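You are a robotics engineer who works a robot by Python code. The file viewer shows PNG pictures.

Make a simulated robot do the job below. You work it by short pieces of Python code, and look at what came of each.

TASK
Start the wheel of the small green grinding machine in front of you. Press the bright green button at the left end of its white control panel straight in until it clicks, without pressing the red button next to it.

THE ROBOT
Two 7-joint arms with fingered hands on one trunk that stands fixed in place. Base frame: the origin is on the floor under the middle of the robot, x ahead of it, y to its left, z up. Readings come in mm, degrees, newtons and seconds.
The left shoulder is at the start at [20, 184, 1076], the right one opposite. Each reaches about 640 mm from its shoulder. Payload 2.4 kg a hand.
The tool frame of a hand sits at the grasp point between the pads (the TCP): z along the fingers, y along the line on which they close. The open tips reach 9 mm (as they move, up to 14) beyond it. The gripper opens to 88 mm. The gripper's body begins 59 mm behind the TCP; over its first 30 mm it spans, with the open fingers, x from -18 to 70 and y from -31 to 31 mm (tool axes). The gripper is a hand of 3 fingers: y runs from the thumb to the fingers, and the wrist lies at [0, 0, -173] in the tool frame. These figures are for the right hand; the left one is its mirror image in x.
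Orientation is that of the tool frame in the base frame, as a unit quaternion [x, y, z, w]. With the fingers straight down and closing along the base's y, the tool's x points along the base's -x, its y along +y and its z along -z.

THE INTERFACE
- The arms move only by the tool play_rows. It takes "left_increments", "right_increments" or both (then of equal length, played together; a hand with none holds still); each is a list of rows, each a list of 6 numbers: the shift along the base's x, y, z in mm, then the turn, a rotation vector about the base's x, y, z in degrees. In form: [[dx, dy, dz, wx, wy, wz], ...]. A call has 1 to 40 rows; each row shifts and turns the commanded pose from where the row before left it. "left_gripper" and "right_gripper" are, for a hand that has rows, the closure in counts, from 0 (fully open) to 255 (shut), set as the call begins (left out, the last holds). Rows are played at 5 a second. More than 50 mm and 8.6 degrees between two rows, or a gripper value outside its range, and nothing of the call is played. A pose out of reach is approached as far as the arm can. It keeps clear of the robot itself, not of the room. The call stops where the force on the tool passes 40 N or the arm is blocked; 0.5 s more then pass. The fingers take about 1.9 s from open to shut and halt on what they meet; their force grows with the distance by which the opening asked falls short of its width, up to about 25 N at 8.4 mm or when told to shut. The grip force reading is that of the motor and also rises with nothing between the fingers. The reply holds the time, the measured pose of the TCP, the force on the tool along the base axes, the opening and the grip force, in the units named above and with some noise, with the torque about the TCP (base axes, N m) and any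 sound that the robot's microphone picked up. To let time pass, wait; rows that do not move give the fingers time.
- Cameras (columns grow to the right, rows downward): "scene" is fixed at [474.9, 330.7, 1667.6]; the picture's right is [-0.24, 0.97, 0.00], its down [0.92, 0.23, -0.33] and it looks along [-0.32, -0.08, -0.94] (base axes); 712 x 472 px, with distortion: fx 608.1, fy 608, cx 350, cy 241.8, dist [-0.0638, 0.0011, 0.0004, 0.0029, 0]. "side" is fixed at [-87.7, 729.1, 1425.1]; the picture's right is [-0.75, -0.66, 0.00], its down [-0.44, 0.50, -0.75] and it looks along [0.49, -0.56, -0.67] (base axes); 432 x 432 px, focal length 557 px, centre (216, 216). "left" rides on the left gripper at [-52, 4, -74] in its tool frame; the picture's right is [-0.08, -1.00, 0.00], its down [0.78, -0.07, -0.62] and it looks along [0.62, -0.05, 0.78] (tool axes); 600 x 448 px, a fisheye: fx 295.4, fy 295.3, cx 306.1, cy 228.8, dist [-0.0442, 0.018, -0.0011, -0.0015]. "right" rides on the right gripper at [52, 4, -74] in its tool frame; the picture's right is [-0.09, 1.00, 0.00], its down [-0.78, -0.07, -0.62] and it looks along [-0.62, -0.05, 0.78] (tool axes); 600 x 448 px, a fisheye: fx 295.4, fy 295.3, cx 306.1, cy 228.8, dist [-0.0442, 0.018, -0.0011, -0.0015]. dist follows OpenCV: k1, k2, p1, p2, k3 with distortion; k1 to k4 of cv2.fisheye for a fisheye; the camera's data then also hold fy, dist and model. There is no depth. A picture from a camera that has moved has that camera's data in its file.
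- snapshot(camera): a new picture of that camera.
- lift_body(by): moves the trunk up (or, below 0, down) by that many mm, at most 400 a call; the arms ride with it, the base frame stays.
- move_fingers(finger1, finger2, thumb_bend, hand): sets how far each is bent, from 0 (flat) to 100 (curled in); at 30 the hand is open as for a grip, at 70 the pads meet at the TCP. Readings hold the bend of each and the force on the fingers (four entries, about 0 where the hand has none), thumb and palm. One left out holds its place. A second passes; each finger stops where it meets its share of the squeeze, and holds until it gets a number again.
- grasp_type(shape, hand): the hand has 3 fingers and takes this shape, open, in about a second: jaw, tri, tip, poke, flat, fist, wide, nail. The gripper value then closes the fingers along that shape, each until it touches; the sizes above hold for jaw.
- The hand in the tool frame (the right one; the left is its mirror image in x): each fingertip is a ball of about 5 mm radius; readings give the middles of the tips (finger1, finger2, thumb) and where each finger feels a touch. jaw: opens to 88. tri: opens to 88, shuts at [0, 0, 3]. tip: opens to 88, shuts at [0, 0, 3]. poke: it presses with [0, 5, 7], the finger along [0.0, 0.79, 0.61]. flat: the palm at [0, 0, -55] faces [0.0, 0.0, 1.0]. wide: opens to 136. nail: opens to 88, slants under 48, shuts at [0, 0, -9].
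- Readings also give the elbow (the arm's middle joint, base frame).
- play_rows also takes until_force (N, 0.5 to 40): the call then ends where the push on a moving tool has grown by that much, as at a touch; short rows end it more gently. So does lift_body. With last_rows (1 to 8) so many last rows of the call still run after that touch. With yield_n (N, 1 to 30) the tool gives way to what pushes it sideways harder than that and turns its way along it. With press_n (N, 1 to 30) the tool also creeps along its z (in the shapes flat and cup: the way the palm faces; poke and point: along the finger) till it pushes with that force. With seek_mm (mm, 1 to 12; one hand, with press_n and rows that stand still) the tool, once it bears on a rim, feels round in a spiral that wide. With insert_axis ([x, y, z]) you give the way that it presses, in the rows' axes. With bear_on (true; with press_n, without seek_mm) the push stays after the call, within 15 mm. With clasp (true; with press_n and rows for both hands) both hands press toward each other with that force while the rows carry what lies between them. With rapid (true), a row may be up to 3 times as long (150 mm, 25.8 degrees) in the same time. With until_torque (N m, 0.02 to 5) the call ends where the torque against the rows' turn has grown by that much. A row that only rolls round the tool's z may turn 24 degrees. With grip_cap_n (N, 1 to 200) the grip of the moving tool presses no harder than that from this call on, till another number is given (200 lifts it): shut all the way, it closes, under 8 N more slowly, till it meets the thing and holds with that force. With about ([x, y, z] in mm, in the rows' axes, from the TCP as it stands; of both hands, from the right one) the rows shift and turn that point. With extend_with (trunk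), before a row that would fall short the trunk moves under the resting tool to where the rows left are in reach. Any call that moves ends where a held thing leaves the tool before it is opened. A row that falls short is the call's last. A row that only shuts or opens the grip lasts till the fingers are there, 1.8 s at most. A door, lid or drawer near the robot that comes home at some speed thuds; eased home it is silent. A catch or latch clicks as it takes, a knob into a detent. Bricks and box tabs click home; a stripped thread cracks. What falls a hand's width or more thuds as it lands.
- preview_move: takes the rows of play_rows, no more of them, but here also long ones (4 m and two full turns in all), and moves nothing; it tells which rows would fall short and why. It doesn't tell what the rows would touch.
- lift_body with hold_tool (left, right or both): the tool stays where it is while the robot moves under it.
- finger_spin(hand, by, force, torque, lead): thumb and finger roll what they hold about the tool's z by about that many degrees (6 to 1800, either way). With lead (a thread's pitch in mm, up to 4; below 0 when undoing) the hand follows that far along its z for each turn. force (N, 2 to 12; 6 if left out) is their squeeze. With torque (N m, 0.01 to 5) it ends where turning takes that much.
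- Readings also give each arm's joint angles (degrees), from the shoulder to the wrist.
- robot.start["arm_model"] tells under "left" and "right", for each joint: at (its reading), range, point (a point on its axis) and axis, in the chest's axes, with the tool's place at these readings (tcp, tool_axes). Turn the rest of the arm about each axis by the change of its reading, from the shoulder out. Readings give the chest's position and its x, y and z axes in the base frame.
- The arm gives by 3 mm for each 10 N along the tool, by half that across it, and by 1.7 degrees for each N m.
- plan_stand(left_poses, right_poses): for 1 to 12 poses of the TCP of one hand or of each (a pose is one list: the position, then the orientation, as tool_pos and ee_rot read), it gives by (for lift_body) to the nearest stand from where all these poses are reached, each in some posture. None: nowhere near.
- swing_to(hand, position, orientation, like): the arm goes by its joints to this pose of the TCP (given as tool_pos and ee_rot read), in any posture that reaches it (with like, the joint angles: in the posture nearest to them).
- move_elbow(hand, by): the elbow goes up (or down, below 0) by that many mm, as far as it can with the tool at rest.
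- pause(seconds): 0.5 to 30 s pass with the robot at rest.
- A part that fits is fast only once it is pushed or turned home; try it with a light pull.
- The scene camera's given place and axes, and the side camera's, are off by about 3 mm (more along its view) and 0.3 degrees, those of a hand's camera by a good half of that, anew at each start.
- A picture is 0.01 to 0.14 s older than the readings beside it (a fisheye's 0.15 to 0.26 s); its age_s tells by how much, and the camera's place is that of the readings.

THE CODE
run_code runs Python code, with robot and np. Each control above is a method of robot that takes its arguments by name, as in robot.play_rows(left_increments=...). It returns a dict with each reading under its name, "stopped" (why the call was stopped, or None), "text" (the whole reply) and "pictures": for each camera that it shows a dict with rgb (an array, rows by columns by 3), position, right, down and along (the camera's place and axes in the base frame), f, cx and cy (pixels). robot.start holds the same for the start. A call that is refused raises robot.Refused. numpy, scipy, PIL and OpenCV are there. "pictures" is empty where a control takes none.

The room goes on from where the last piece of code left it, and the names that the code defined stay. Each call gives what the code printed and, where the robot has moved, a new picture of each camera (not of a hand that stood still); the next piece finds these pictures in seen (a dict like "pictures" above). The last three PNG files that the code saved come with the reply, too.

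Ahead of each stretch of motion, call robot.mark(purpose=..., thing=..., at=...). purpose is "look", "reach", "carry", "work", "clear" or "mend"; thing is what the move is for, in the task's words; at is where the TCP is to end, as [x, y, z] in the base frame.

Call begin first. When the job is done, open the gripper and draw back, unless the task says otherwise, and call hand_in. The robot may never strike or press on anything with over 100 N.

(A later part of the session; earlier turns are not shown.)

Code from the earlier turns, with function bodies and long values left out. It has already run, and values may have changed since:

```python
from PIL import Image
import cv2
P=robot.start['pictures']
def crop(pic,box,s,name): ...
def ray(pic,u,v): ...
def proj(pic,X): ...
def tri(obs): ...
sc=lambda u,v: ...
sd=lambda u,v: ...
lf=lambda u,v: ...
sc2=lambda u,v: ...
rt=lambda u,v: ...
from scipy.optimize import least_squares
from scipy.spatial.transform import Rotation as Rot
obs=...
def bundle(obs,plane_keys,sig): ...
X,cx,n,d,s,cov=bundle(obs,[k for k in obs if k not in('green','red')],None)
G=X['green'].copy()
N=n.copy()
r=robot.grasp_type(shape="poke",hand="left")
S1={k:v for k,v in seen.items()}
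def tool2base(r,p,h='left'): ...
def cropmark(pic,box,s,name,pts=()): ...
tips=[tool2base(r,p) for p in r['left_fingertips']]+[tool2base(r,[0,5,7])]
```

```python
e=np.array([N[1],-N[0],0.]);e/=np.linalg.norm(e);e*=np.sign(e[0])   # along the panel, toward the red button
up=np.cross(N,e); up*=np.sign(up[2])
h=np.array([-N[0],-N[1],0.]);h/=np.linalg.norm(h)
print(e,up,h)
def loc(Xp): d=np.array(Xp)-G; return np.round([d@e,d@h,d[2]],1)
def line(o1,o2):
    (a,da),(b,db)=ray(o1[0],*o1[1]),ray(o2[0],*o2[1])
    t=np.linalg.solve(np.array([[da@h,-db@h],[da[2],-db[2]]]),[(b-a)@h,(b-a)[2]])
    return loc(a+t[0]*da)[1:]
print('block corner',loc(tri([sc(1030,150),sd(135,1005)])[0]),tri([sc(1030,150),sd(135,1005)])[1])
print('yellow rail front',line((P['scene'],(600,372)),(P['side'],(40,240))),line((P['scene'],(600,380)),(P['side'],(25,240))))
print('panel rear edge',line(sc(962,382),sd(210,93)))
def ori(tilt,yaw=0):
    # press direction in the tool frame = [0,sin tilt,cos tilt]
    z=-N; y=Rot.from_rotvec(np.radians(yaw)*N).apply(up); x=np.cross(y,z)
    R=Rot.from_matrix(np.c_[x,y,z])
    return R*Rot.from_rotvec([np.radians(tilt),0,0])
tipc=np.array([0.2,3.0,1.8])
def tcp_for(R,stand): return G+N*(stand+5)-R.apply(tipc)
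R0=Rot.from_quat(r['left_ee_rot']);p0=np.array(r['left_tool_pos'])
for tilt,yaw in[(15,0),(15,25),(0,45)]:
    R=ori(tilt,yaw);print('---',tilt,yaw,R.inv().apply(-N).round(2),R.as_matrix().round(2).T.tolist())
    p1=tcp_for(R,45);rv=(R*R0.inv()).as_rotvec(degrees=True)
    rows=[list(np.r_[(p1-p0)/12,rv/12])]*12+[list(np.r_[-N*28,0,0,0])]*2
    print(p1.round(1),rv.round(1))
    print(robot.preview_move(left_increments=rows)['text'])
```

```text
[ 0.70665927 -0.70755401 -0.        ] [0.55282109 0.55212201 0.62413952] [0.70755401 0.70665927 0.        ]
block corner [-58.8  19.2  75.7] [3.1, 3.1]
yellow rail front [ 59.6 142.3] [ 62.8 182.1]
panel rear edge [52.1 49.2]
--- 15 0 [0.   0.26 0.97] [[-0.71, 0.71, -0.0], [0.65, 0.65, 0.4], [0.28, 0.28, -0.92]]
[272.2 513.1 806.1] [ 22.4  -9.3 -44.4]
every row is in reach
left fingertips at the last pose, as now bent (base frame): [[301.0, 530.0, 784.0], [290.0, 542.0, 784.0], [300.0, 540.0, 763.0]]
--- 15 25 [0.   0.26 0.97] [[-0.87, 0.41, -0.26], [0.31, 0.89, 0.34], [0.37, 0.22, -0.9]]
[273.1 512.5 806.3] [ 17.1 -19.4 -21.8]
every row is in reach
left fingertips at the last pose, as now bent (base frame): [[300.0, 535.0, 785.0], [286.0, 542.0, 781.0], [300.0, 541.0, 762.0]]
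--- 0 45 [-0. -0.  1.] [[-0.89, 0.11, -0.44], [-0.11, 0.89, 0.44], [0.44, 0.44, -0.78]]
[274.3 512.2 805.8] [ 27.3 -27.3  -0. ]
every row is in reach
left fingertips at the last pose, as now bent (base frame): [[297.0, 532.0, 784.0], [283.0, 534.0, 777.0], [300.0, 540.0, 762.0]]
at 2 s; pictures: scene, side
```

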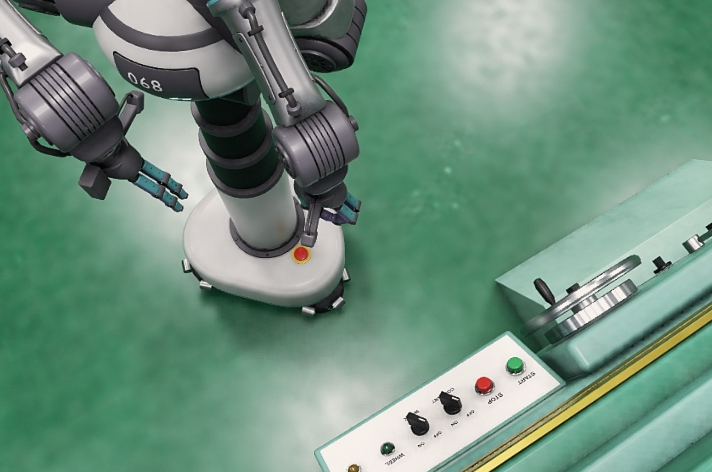

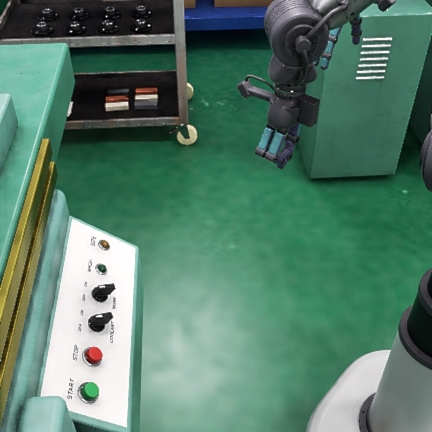

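```python
Rt=ori(10,5)
p1=tcp_for(Rt,35)
def path(p0,R0,pc,p1,R1,nr):
    tt=np.linspace(0,1,400)[:,None]
    B=(1-tt)**2*p0+2*tt*(1-tt)*pc+tt**2*p1
    L=np.r_[0,np.cumsum(np.linalg.norm(np.diff(B,axis=0),axis=1))];L/=L[-1]
    s=np.linspace(0,1,nr+1);s=3*s**2-2*s**3
    pts=np.array([np.interp(s,L,B[:,i]) for i in range(3)]).T
    rv=(R1*R0.inv()).as_rotvec(degrees=True)
    return [[float(v) for v in np.r_[pts[i+1]-pts[i],rv*(s[i+1]-s[i])]] for i in range(nr)]
rows=path(p0,R0,p1+N*80,p1,Rt,14)
print(np.round(rows,1))
pv=robot.preview_move(left_increments=rows);print(pv['text'])
if 'every row is in reach' in pv['text']:
    robot.mark(purpose="reach",thing="bright green button",at=[float(v) for v in p1.round(0)])
    r=robot.play_rows(left_increments=rows)
    print(r['text']);print(p1,Rt.as_quat())
```

```text
[[  0.3   4.5  -2.6   0.4  -0.2  -0.6]
 [  0.8  12.6  -7.4   1.1  -0.5  -1.6]
 [  1.4  19.3 -11.4   1.6  -0.8  -2.5]
 [  2.   24.5 -14.7   2.1  -1.1  -3.2]
 [  2.5  28.4 -17.4   2.4  -1.2  -3.7]
 [  3.2  30.7 -19.4   2.7  -1.3  -4. ]
 [  3.9  31.7 -20.8   2.8  -1.4  -4.2]
 [  4.6  31.1 -21.4   2.8  -1.4  -4.2]
 [  5.4  29.1 -21.4   2.7  -1.3  -4. ]
 [  6.1  25.5 -20.6   2.4  -1.2  -3.7]
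 [  6.7  20.6 -18.8   2.1  -1.1  -3.2]
 [  6.7  14.5 -15.7   1.6  -0.8  -2.5]
 [  5.4   8.  -10.9   1.1  -0.5  -1.6]
 [  2.2   2.4  -4.    0.4  -0.2  -0.6]]
every row is in reach
left fingertips at the last pose, as now bent (base frame): [[279.0, 510.0, 819.0], [267.0, 520.0, 818.0], [279.0, 520.0, 798.0]]
clock: 4.9
left_tool_pos: [276.8, 517.4, 798.3]
left_ee_rot: [0.331, 0.911, 0.22, 0.112]
left_contact_force: [-0.5, -0.5, -0.1]
left_ft_torque: [-0.03, 0.0, 0.0]
left_gripper_width: 0.3
left_finger_force: 0.1
left_shape: poke
left_bend: [81.0, 81.0, 34.0]
left_finger forces: [0.1, 0.0, 0.0, 0.0, 0.1, 0.1]
left_fingertips: [[-7.3, 6.6, -22.5], [7.4, 7.3, -22.0], [0.1, -0.1, 3.4]]
left_joint angles: [129.6, 53.4, -25.9, 90.3, -4.2, 5.4, -4.7]
left_elbow: [138.5, 381.6, 1142.0]
right_tool_pos: [272.2, 42.4, 1073.0]
right_ee_rot: [0.0, 1.0, 0.0, 0.0]
right_contact_force: [-0.2, 0.4, 0.8]
right_ft_torque: [0.0, 0.01, 0.02]
right_gripper_width: 88.1
right_finger_force: 0.0
right_shape: jaw
right_bend: [30.0, 30.0, 30.0]
right_finger forces: [0.0, 0.0, 0.1, 0.0, 0.0, 0.0]
right_fingertips: [[8.5, 49.4, 4.2], [-7.4, 48.4, 4.8], [-0.1, -49.7, 2.7]]
right_joint angles: [150.4, -5.0, 55.9, 83.5, -22.2, -76.1, -31.4]
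right_elbow: [149.0, -142.8, 1276.5]
left joints allow a turn about the tool's z of: [360.0, -280.0]
trunk travel left (down, up): [-289.0, 541.0]
chest position: [0.3, 0.6, 1076.2]
chest axes: [[1.0, 0.0, -0.0002], [0.0, 1.0, -0.0002], [0.0002, 0.0002, 1.0]]
[276.81446479 517.29843642 797.97637015] [0.3340194  0.90947055 0.22122204 0.11115382]
at 5 s; pictures: scene, left, side
```

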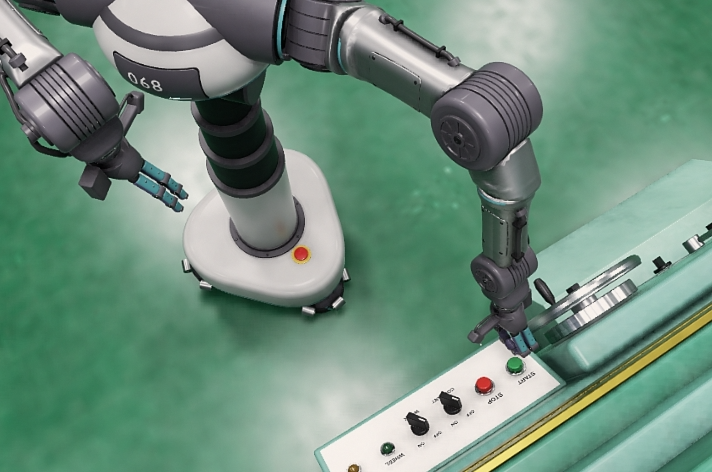

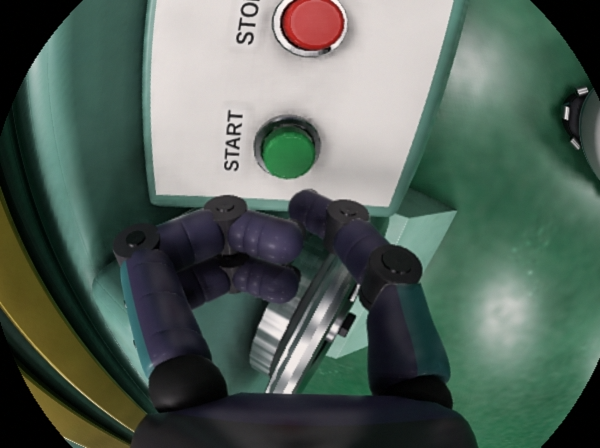

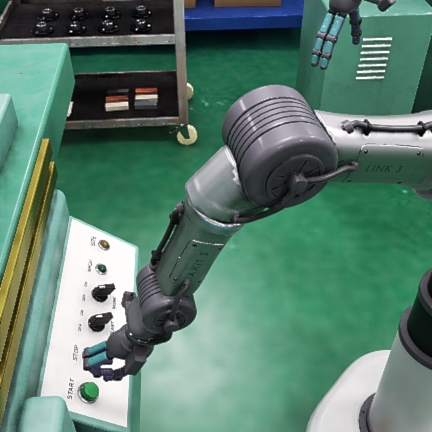

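```python
S2={k:v for k,v in seen.items()}
tips=[tool2base(r,p) for p in r['left_fingertips']]
cropmark(S2['left'],(200,0,400,300),4,'a.png',tips+[G,X['red'],X['START']])
cropmark(S2['side'],(55,325,145,415),10,'b.png',tips+[G])
cropmark(S2['scene'],(470,310,560,400),10,'c.png',tips+[G])
print(S2['left']['position'],tool2base(r,[-52,4,-74]))
```

```text
[291.4 462.5 868.9] [292.45367553 462.06326145 868.22001008]
at 5 s; pictures: a.png, b.png, c.png
```

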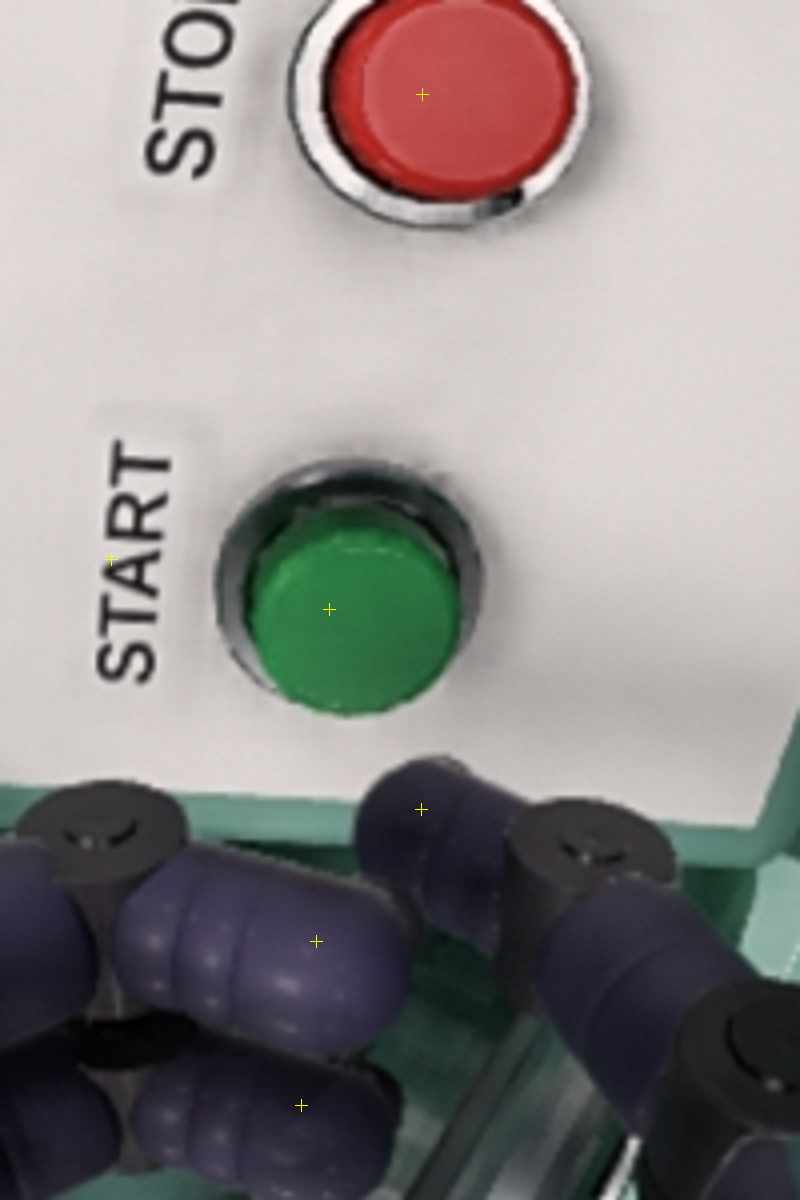

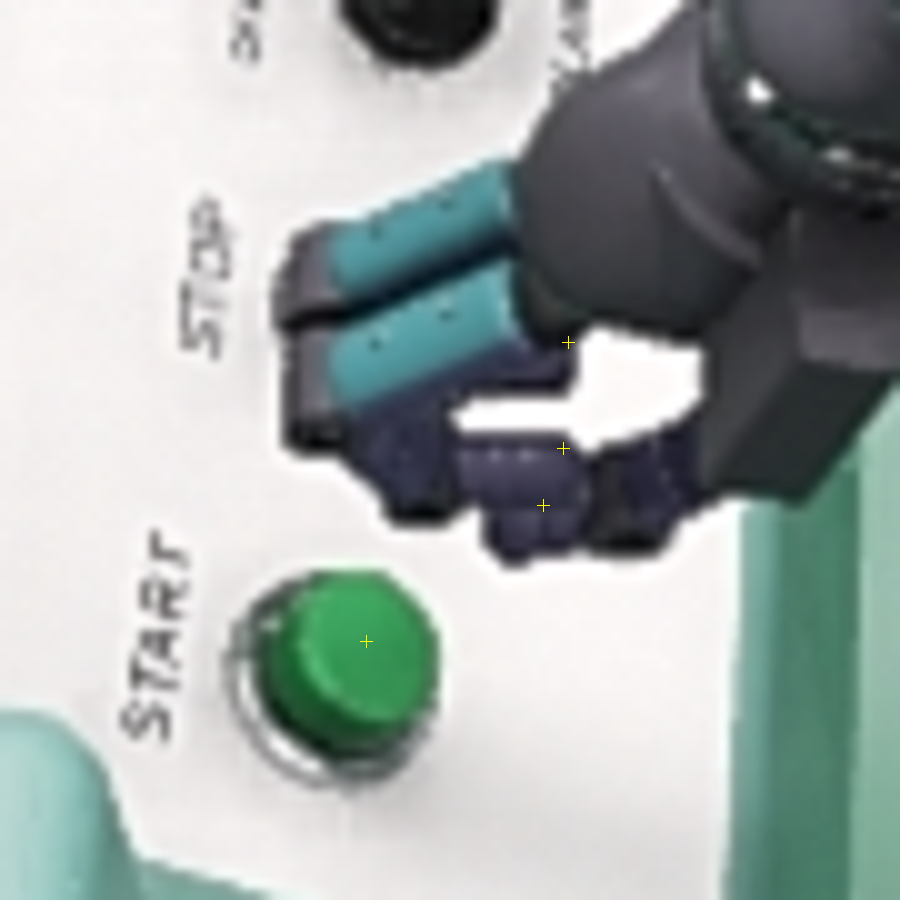

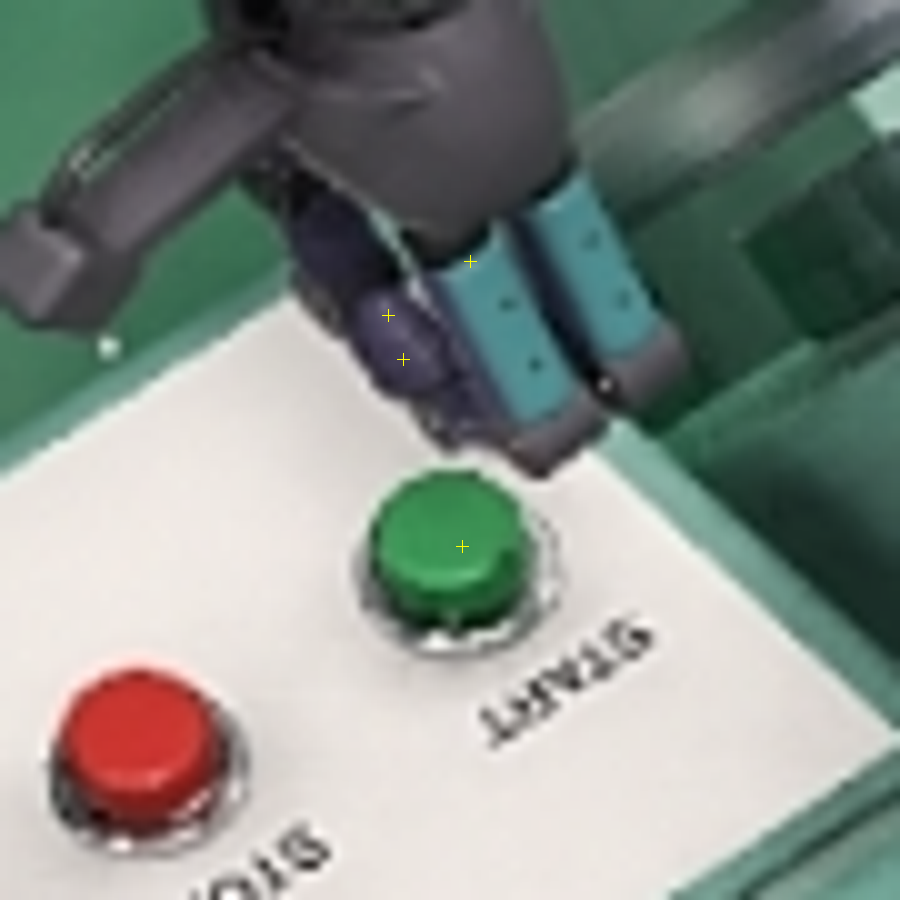

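```python
l2=lambda u,v:(S2['left'],(200+u/4-.5,v/4-.5))
obs2={k:list(v) for k,v in obs.items()}
obs2['green'].append(l2(355,630))
obs2['red'].append(l2(464,82))
obs2['START'].append(l2(135,563))
obs2['C1'].append(l2(757,828))
X2,cx2,n2,d2,s2,cov2=bundle(obs2,[k for k in obs2 if k not in('green','red')],None)
for k in X2:print(k,X2[k].round(1),round(X2[k]@n2-d2,1))
print(cx2.round(2),n2,np.degrees(s2.x[-3:-1]),s2.cost,np.sqrt(np.diag(cov2))[:3])
tip=tips[2]
for name,Gx in(('old',G),('new',X2['green'])):
    dd=Gx-tip;print(name,'along e, up, -N',np.round([dd@e,dd@up,-dd@N],1))
o,dr=ray(*[l2(355,630)[0]],*l2(355,630)[1]);t=((X2['green']-o)@N)/(dr@N);dd=o+t*dr-tip;print('hand cam only',np.round([dd@e,dd@up,-dd@N],1))
```

```text
green [294.7 535.1 769.6] 12.1
red [335.2 495.2 767.8] 10.2
C1 [243.9 526.5 720.1] -0.0
C3 [483.4 286.  721.8] 0.0
START [313.5 552.8 774.6] -0.1
STOP [352.1 513.9 774.9] -0.0
WHEEL [467.3 392.8 772.4] -0.2
OFF1 [381.6 482.9 774.6] 0.2
ON1 [400.5 463.5 774.3] 0.1
OFF2 [420.7 443.5 774.7] 0.0
ON2 [439.9 423.8 774.5] 0.0
[[-0.55 -0.06 -0.58 -0.01  0.03 -0.02]
 [-0.21 -1.29  0.24 -0.1  -0.04 -0.26]
 [-0.88 -1.36 -1.07 -0.11  0.05  0.03]
 [-0.17  0.48  1.06  0.11 -0.01  0.04]
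 [ 1.29  1.29  0.11 -0.    0.01  0.04]] [-0.44645377 -0.43919883  0.77960465] [  38.77560781 -135.46933562] 27.37984927693135 [0.7554422  1.03237589 1.18245606]
old along e, up, -N [-0.3  3.1 39.2]
new along e, up, -N [ 0.1  2.5 34.8]
hand cam only [-0.6  0.8 34.8]
at 5 s; pictures: none, as the robot has not moved
```

```python
N=n2.copy()
steps=[4,5,5,5,4,3,2]+[1.5]*3+[1.2]*8
lat=[.4,.4,.4,.3]+[0]*(len(steps)-4)
rows=[[float(v) for v in np.r_[-N*s+up*l,0,0,0]] for s,l in zip(steps,lat)]
pA=np.array(r['left_tool_pos'])
robot.mark(purpose="work",thing="bright green button",at=[float(v) for v in (pA-N*35+up*1.5).round(0)])
r=robot.play_rows(left_increments=rows,until_force=10)
print(r['text']);print('went',(pA-np.array(r['left_tool_pos']))@N,sum(steps))
```

```text
clock: 8.3
left_tool_pos: [292.0, 531.8, 774.9]
left_ee_rot: [0.333, 0.91, 0.22, 0.112]
left_contact_force: [-3.8, -3.6, 5.7]
left_ft_torque: [-0.02, -0.02, 0.03]
left_gripper_width: 0.3
left_finger_force: 0.1
left_shape: poke
left_bend: [81.0, 81.0, 34.0]
left_finger forces: [0.0, 0.0, 0.0, 0.1, 6.9, 0.0]
left_fingertips: [[-7.3, 6.6, -22.5], [7.4, 7.3, -22.0], [0.5, 1.3, 3.0]]
left_touch: [-, -, [0.9, 2.4, 9.0]]
left_joint angles: [116.7, 56.4, -14.8, 78.0, -4.7, 1.1, -5.0]
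left_elbow: [144.7, 386.9, 1110.5]
right_tool_pos: [272.0, 42.0, 1073.1]
right_ee_rot: [0.0, 1.0, 0.0, 0.001]
right_contact_force: [0.5, -0.7, -0.5]
right_ft_torque: [-0.05, 0.0, -0.03]
right_gripper_width: 88.1
right_finger_force: 0.0
right_shape: jaw
right_bend: [30.0, 30.0, 30.0]
right_finger forces: [0.0, 0.1, 0.1, 0.1, 0.1, 0.0]
right_fingertips: [[8.5, 49.4, 4.2], [-7.4, 48.4, 4.8], [-0.1, -49.7, 2.7]]
right_joint angles: [150.4, -5.0, 55.9, 83.5, -22.2, -76.1, -31.4]
right_elbow: [149.0, -142.8, 1276.5]
left joints allow a turn about the tool's z of: [360.0, -280.0]
trunk travel left (down, up): [-290.0, 540.0]
chest position: [-0.0, 0.2, 1076.2]
chest axes: [[1.0, -0.0001, 0.0002], [0.0001, 1.0, 0.0003], [-0.0002, -0.0003, 1.0]]
heard: click
stopped in row 14 (left hand): the force on the tool changed by as much as was asked; the commanded pose now lies on the row's line, as far along as the tool got
went 31.353309399570612 42.1
at 8 s; pictures: scene, left, side
```

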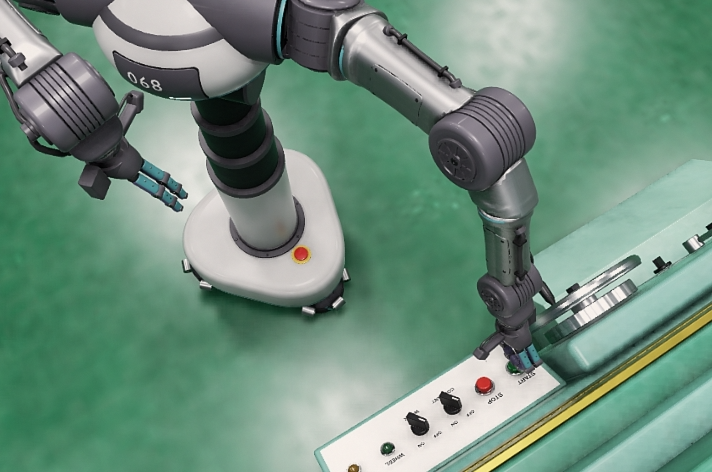

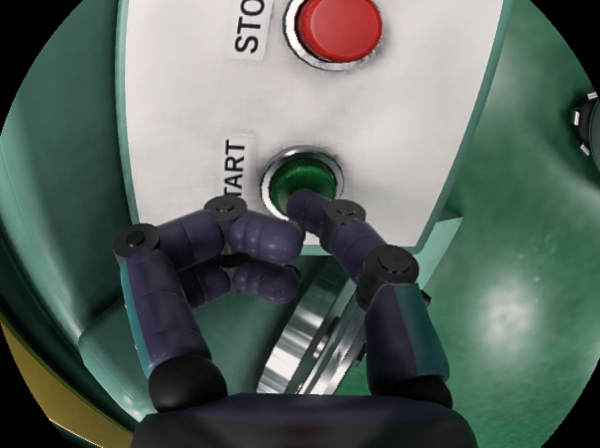

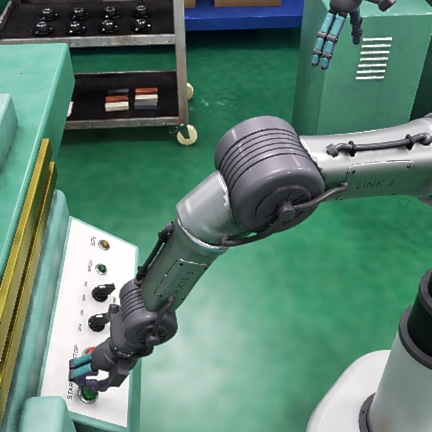

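```python
S3={k:v for k,v in seen.items()}
def cmp(cam,box,s,sets,name):
    ims=[np.array(Image.fromarray(S[cam]['rgb']).crop(box).resize(((box[2]-box[0])*s,(box[3]-box[1])*s),Image.BICUBIC)) for S in sets]
    Image.fromarray(np.hstack(ims)).save(name)
cmp('scene',(340,425,420,472),7,[P,S3],'a.png')
cmp('side',(75,230,125,290),8,[P,S3],'b.png')
cropmark(S3['left'],(220,120,400,260),5,'c.png')
```

```text
at 8 s; pictures: a.png, b.png, c.png
```

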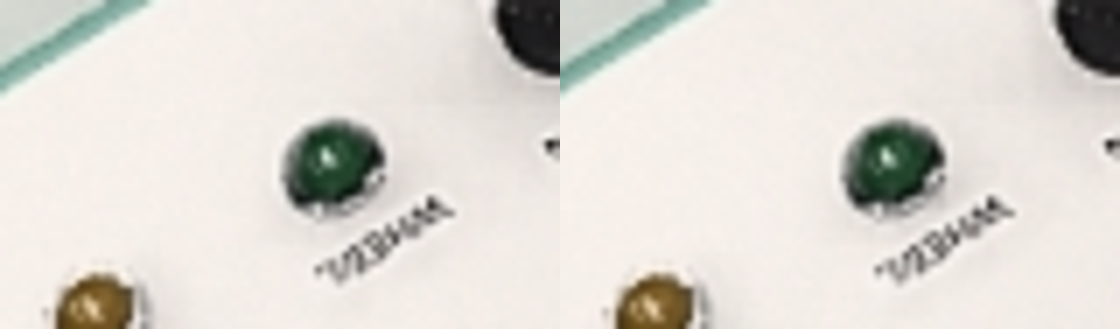

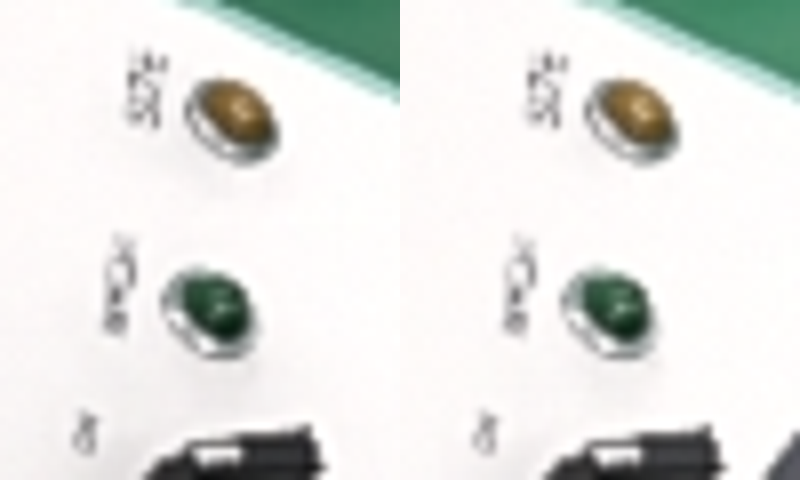

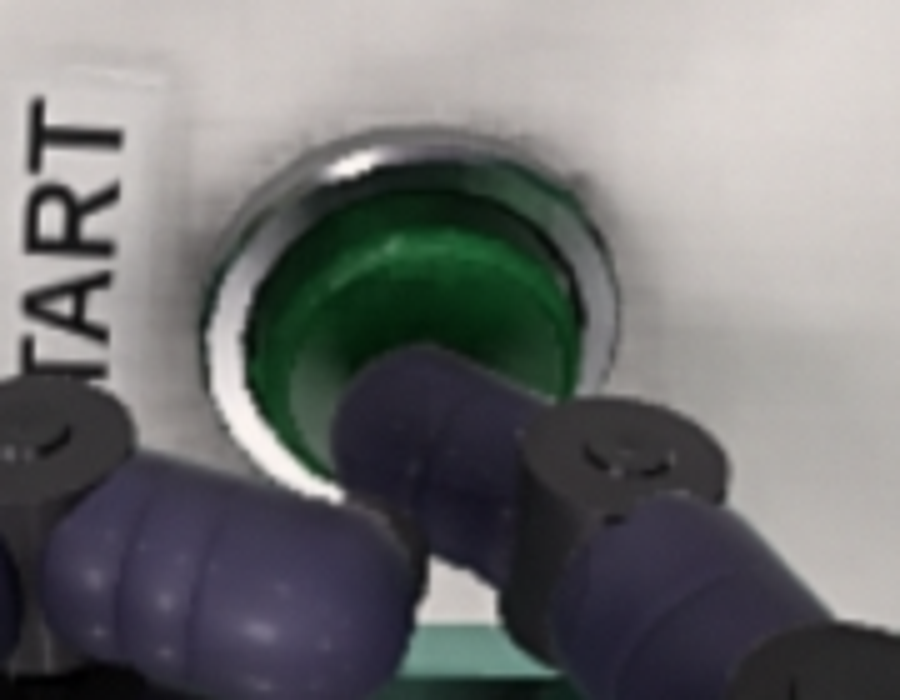

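```python
a=robot.snapshot(camera='scene');b=robot.snapshot(camera='side');c_=robot.snapshot(camera='left')
print(a['text'][:400])
S4={'scene':a['pictures']['scene'],'side':b['pictures']['side'],'left':c_['pictures']['left']}
cmp('scene',(340,425,420,472),7,[P,S4],'a.png')
cmp('side',(70,370,110,412),12,[P,S4],'b.png')
# overlay circles of the button's top at several depths
Gn=X2['green']
def overlay(pic,box,s,circ):
    im=np.array(Image.fromarray(pic['rgb']).crop(box).resize(((box[2]-box[0])*s,(box[3]-box[1])*s),Image.BICUBIC))
    for cen,rad,col in circ:
        for t in np.linspace(0,2*np.pi,40):
            u,v=proj(pic,cen+rad*(np.cos(t)*e+np.sin(t)*up));cv2.circle(im,(int((u+.5-box[0])*s),int((v+.5-box[1])*s)),1,col,-1)
    return im
def hit(pic,uv,depth):
    o,dr=ray(pic,*uv);t=((Gn-N*depth-o)@N)/(dr@N);return o+t*dr
Gh=hit(S2['left'],l2(355,630)[1],0)
i1=overlay(S2['left'],(240,105,340,205),6,[(Gh,11,(255,255,0)),(Gh-N*9,15,(255,0,0))])
i2=overlay(S4['left'],(250,135,350,235),6,[(Gh,11,(255,255,0)),(Gh-N*4,11,(0,255,255)),(Gh-N*9,15,(255,0,0))])
Image.fromarray(np.hstack([i1,i2])).save('c.png')
```

```text
taken
at 11 s; pictures: a.png, b.png, c.png
```

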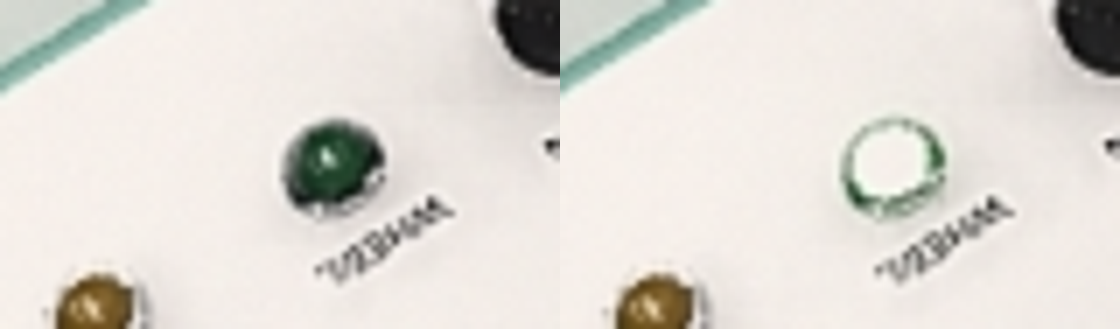

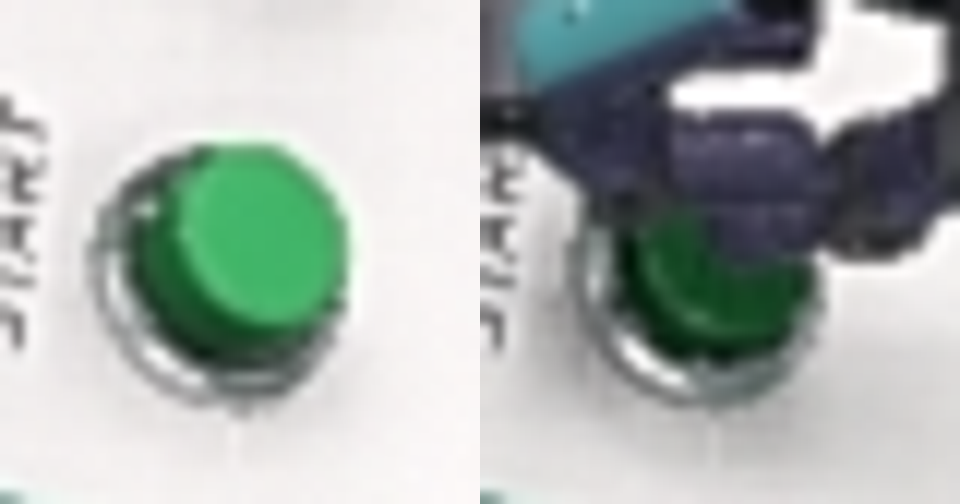

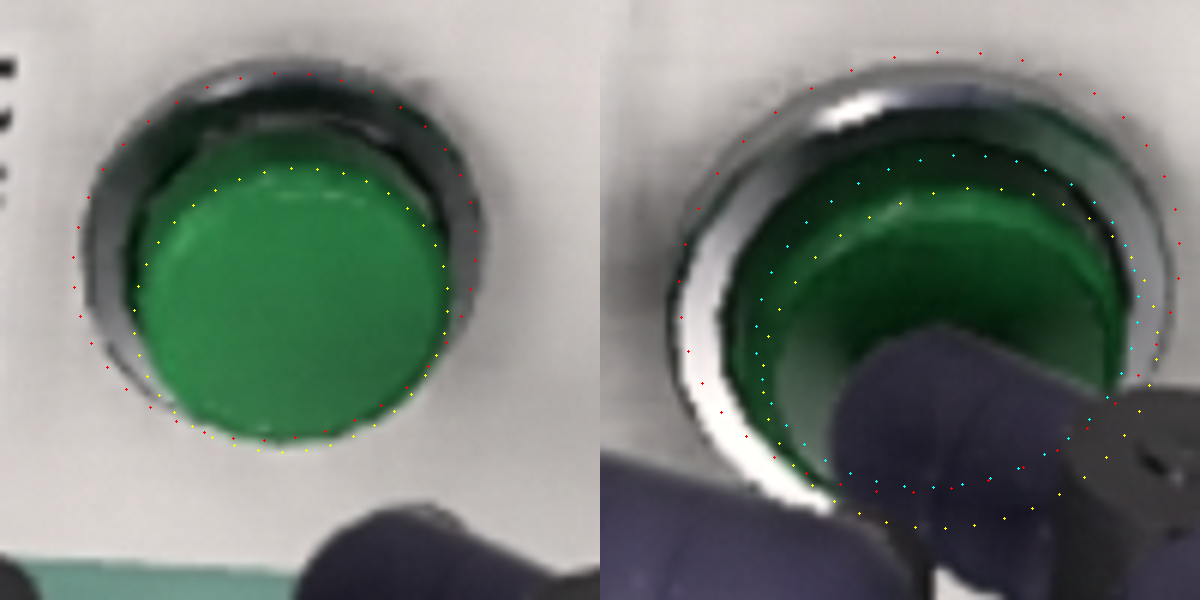

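```python
pB=np.array(r['left_tool_pos'])
steps=[4,10,18,26,30,28,20,10,4]
rows=[[float(v) for v in np.r_[N*s,0,0,0]] for s in steps]
pv=robot.preview_move(left_increments=rows);print(pv['text'])
if 'every row is in reach' in pv['text']:
    robot.mark(purpose="clear",thing="bright green button",at=[float(v) for v in (pB+N*sum(steps)).round(0)])
    r=robot.play_rows(left_increments=rows)
    print(r['text'])
    if r['stopped'] is None:
        r=robot.grasp_type(shape="jaw",hand="left")
        print(r['text'])
```

```text
every row is in reach
left fingertips at the last pose, as now bent (base frame): [[228.0, 460.0, 913.0], [216.0, 470.0, 913.0], [226.0, 468.0, 887.0]]
clock: 14.9
left_tool_pos: [225.6, 467.2, 890.7]
left_ee_rot: [0.333, 0.91, 0.22, 0.112]
left_contact_force: [0.0, -0.2, 0.4]
left_ft_torque: [0.06, 0.01, 0.01]
left_gripper_width: 0.3
left_finger_force: 0.0
left_shape: poke
left_bend: [81.0, 81.0, 34.0]
left_finger forces: [0.0, 0.0, 0.1, 0.1, 0.0, 0.0]
left_fingertips: [[-7.3, 6.6, -22.5], [7.4, 7.3, -22.0], [0.6, 0.2, 2.6]]
left_joint angles: [161.7, 36.7, -49.6, 121.4, -5.8, 8.7, -4.7]
left_elbow: [93.4, 340.4, 1242.6]
right_tool_pos: [272.2, 42.4, 1073.0]
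right_ee_rot: [0.0, 1.0, 0.0, 0.0]
right_contact_force: [0.1, 1.0, -0.4]
right_ft_torque: [0.01, 0.0, 0.05]
right_gripper_width: 88.1
right_finger_force: 0.1
right_shape: jaw
right_bend: [30.0, 30.0, 30.0]
right_finger forces: [0.1, 0.0, 0.0, 0.0, 0.1, 0.0]
right_fingertips: [[8.5, 49.4, 4.2], [-7.4, 48.4, 4.8], [-0.1, -49.7, 2.7]]
right_joint angles: [150.4, -5.0, 55.9, 83.5, -22.2, -76.1, -31.4]
right_elbow: [149.0, -142.8, 1276.5]
left joints allow a turn about the tool's z of: [310.0, -230.0]
trunk travel left (down, up): [-290.0, 540.0]
chest position: [0.2, 0.6, 1076.2]
chest axes: [[1.0, 0.0, -0.0001], [0.0, 1.0, -0.0001], [0.0001, 0.0001, 1.0]]
clock: 15.9
left_tool_pos: [225.9, 467.2, 890.6]
left_ee_rot: [0.333, 0.91, 0.22, 0.112]
left_contact_force: [0.0, 0.0, -0.6]
left_ft_torque: [-0.01, 0.0, 0.03]
left_gripper_width: 86.1
left_finger_force: 0.0
left_shape: jaw
left_bend: [31.0, 31.0, 32.0]
left_finger forces: [0.1, 0.0, 0.0, 0.0, 0.0, 0.0]
left_fingertips: [[-8.1, 47.9, 3.1], [7.8, 47.8, 2.7], [0.1, -49.4, 4.0]]
left_joint angles: [161.7, 36.7, -49.6, 121.4, -5.8, 8.7, -4.7]
left_elbow: [93.9, 342.3, 1242.8]
right_tool_pos: [272.3, 42.4, 1073.0]
right_ee_rot: [0.0, 1.0, 0.0, 0.0]
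right_contact_force: [0.2, -0.8, -0.1]
right_ft_torque: [0.0, 0.0, 0.0]
right_gripper_width: 88.1
right_finger_force: 0.2
right_shape: jaw
right_bend: [30.0, 30.0, 30.0]
right_finger forces: [0.1, 0.1, 0.1, 0.0, 0.0, 0.1]
right_fingertips: [[8.5, 49.4, 4.2], [-7.4, 48.4, 4.8], [-0.1, -49.7, 2.7]]
right_joint angles: [150.4, -5.0, 55.9, 83.5, -22.2, -76.1, -31.4]
right_elbow: [149.0, -142.8, 1276.5]
trunk travel left (down, up): [-290.0, 540.0]
chest position: [0.3, 0.6, 1076.2]
chest axes: [[1.0, 0.0, -0.0002], [0.0, 1.0, -0.0002], [0.0002, 0.0002, 1.0]]
at 16 s; pictures: scene, left, side
```

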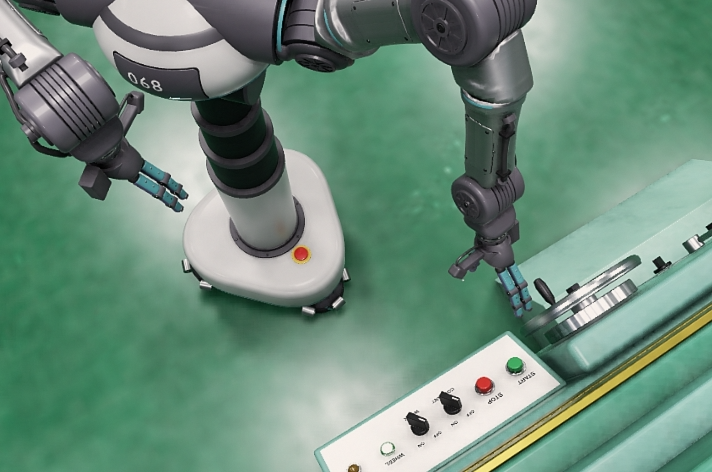

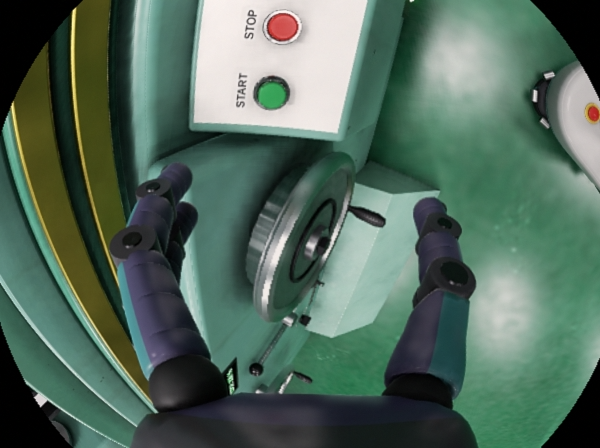

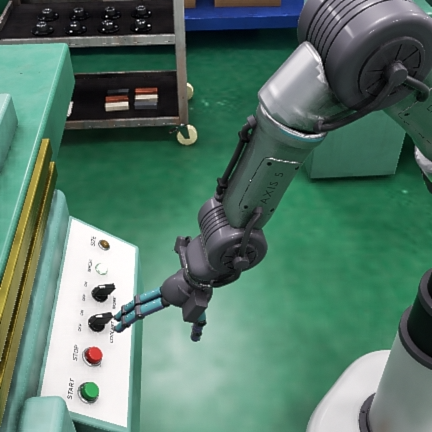

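Request:
hand_in()

```text
Handed in.
```

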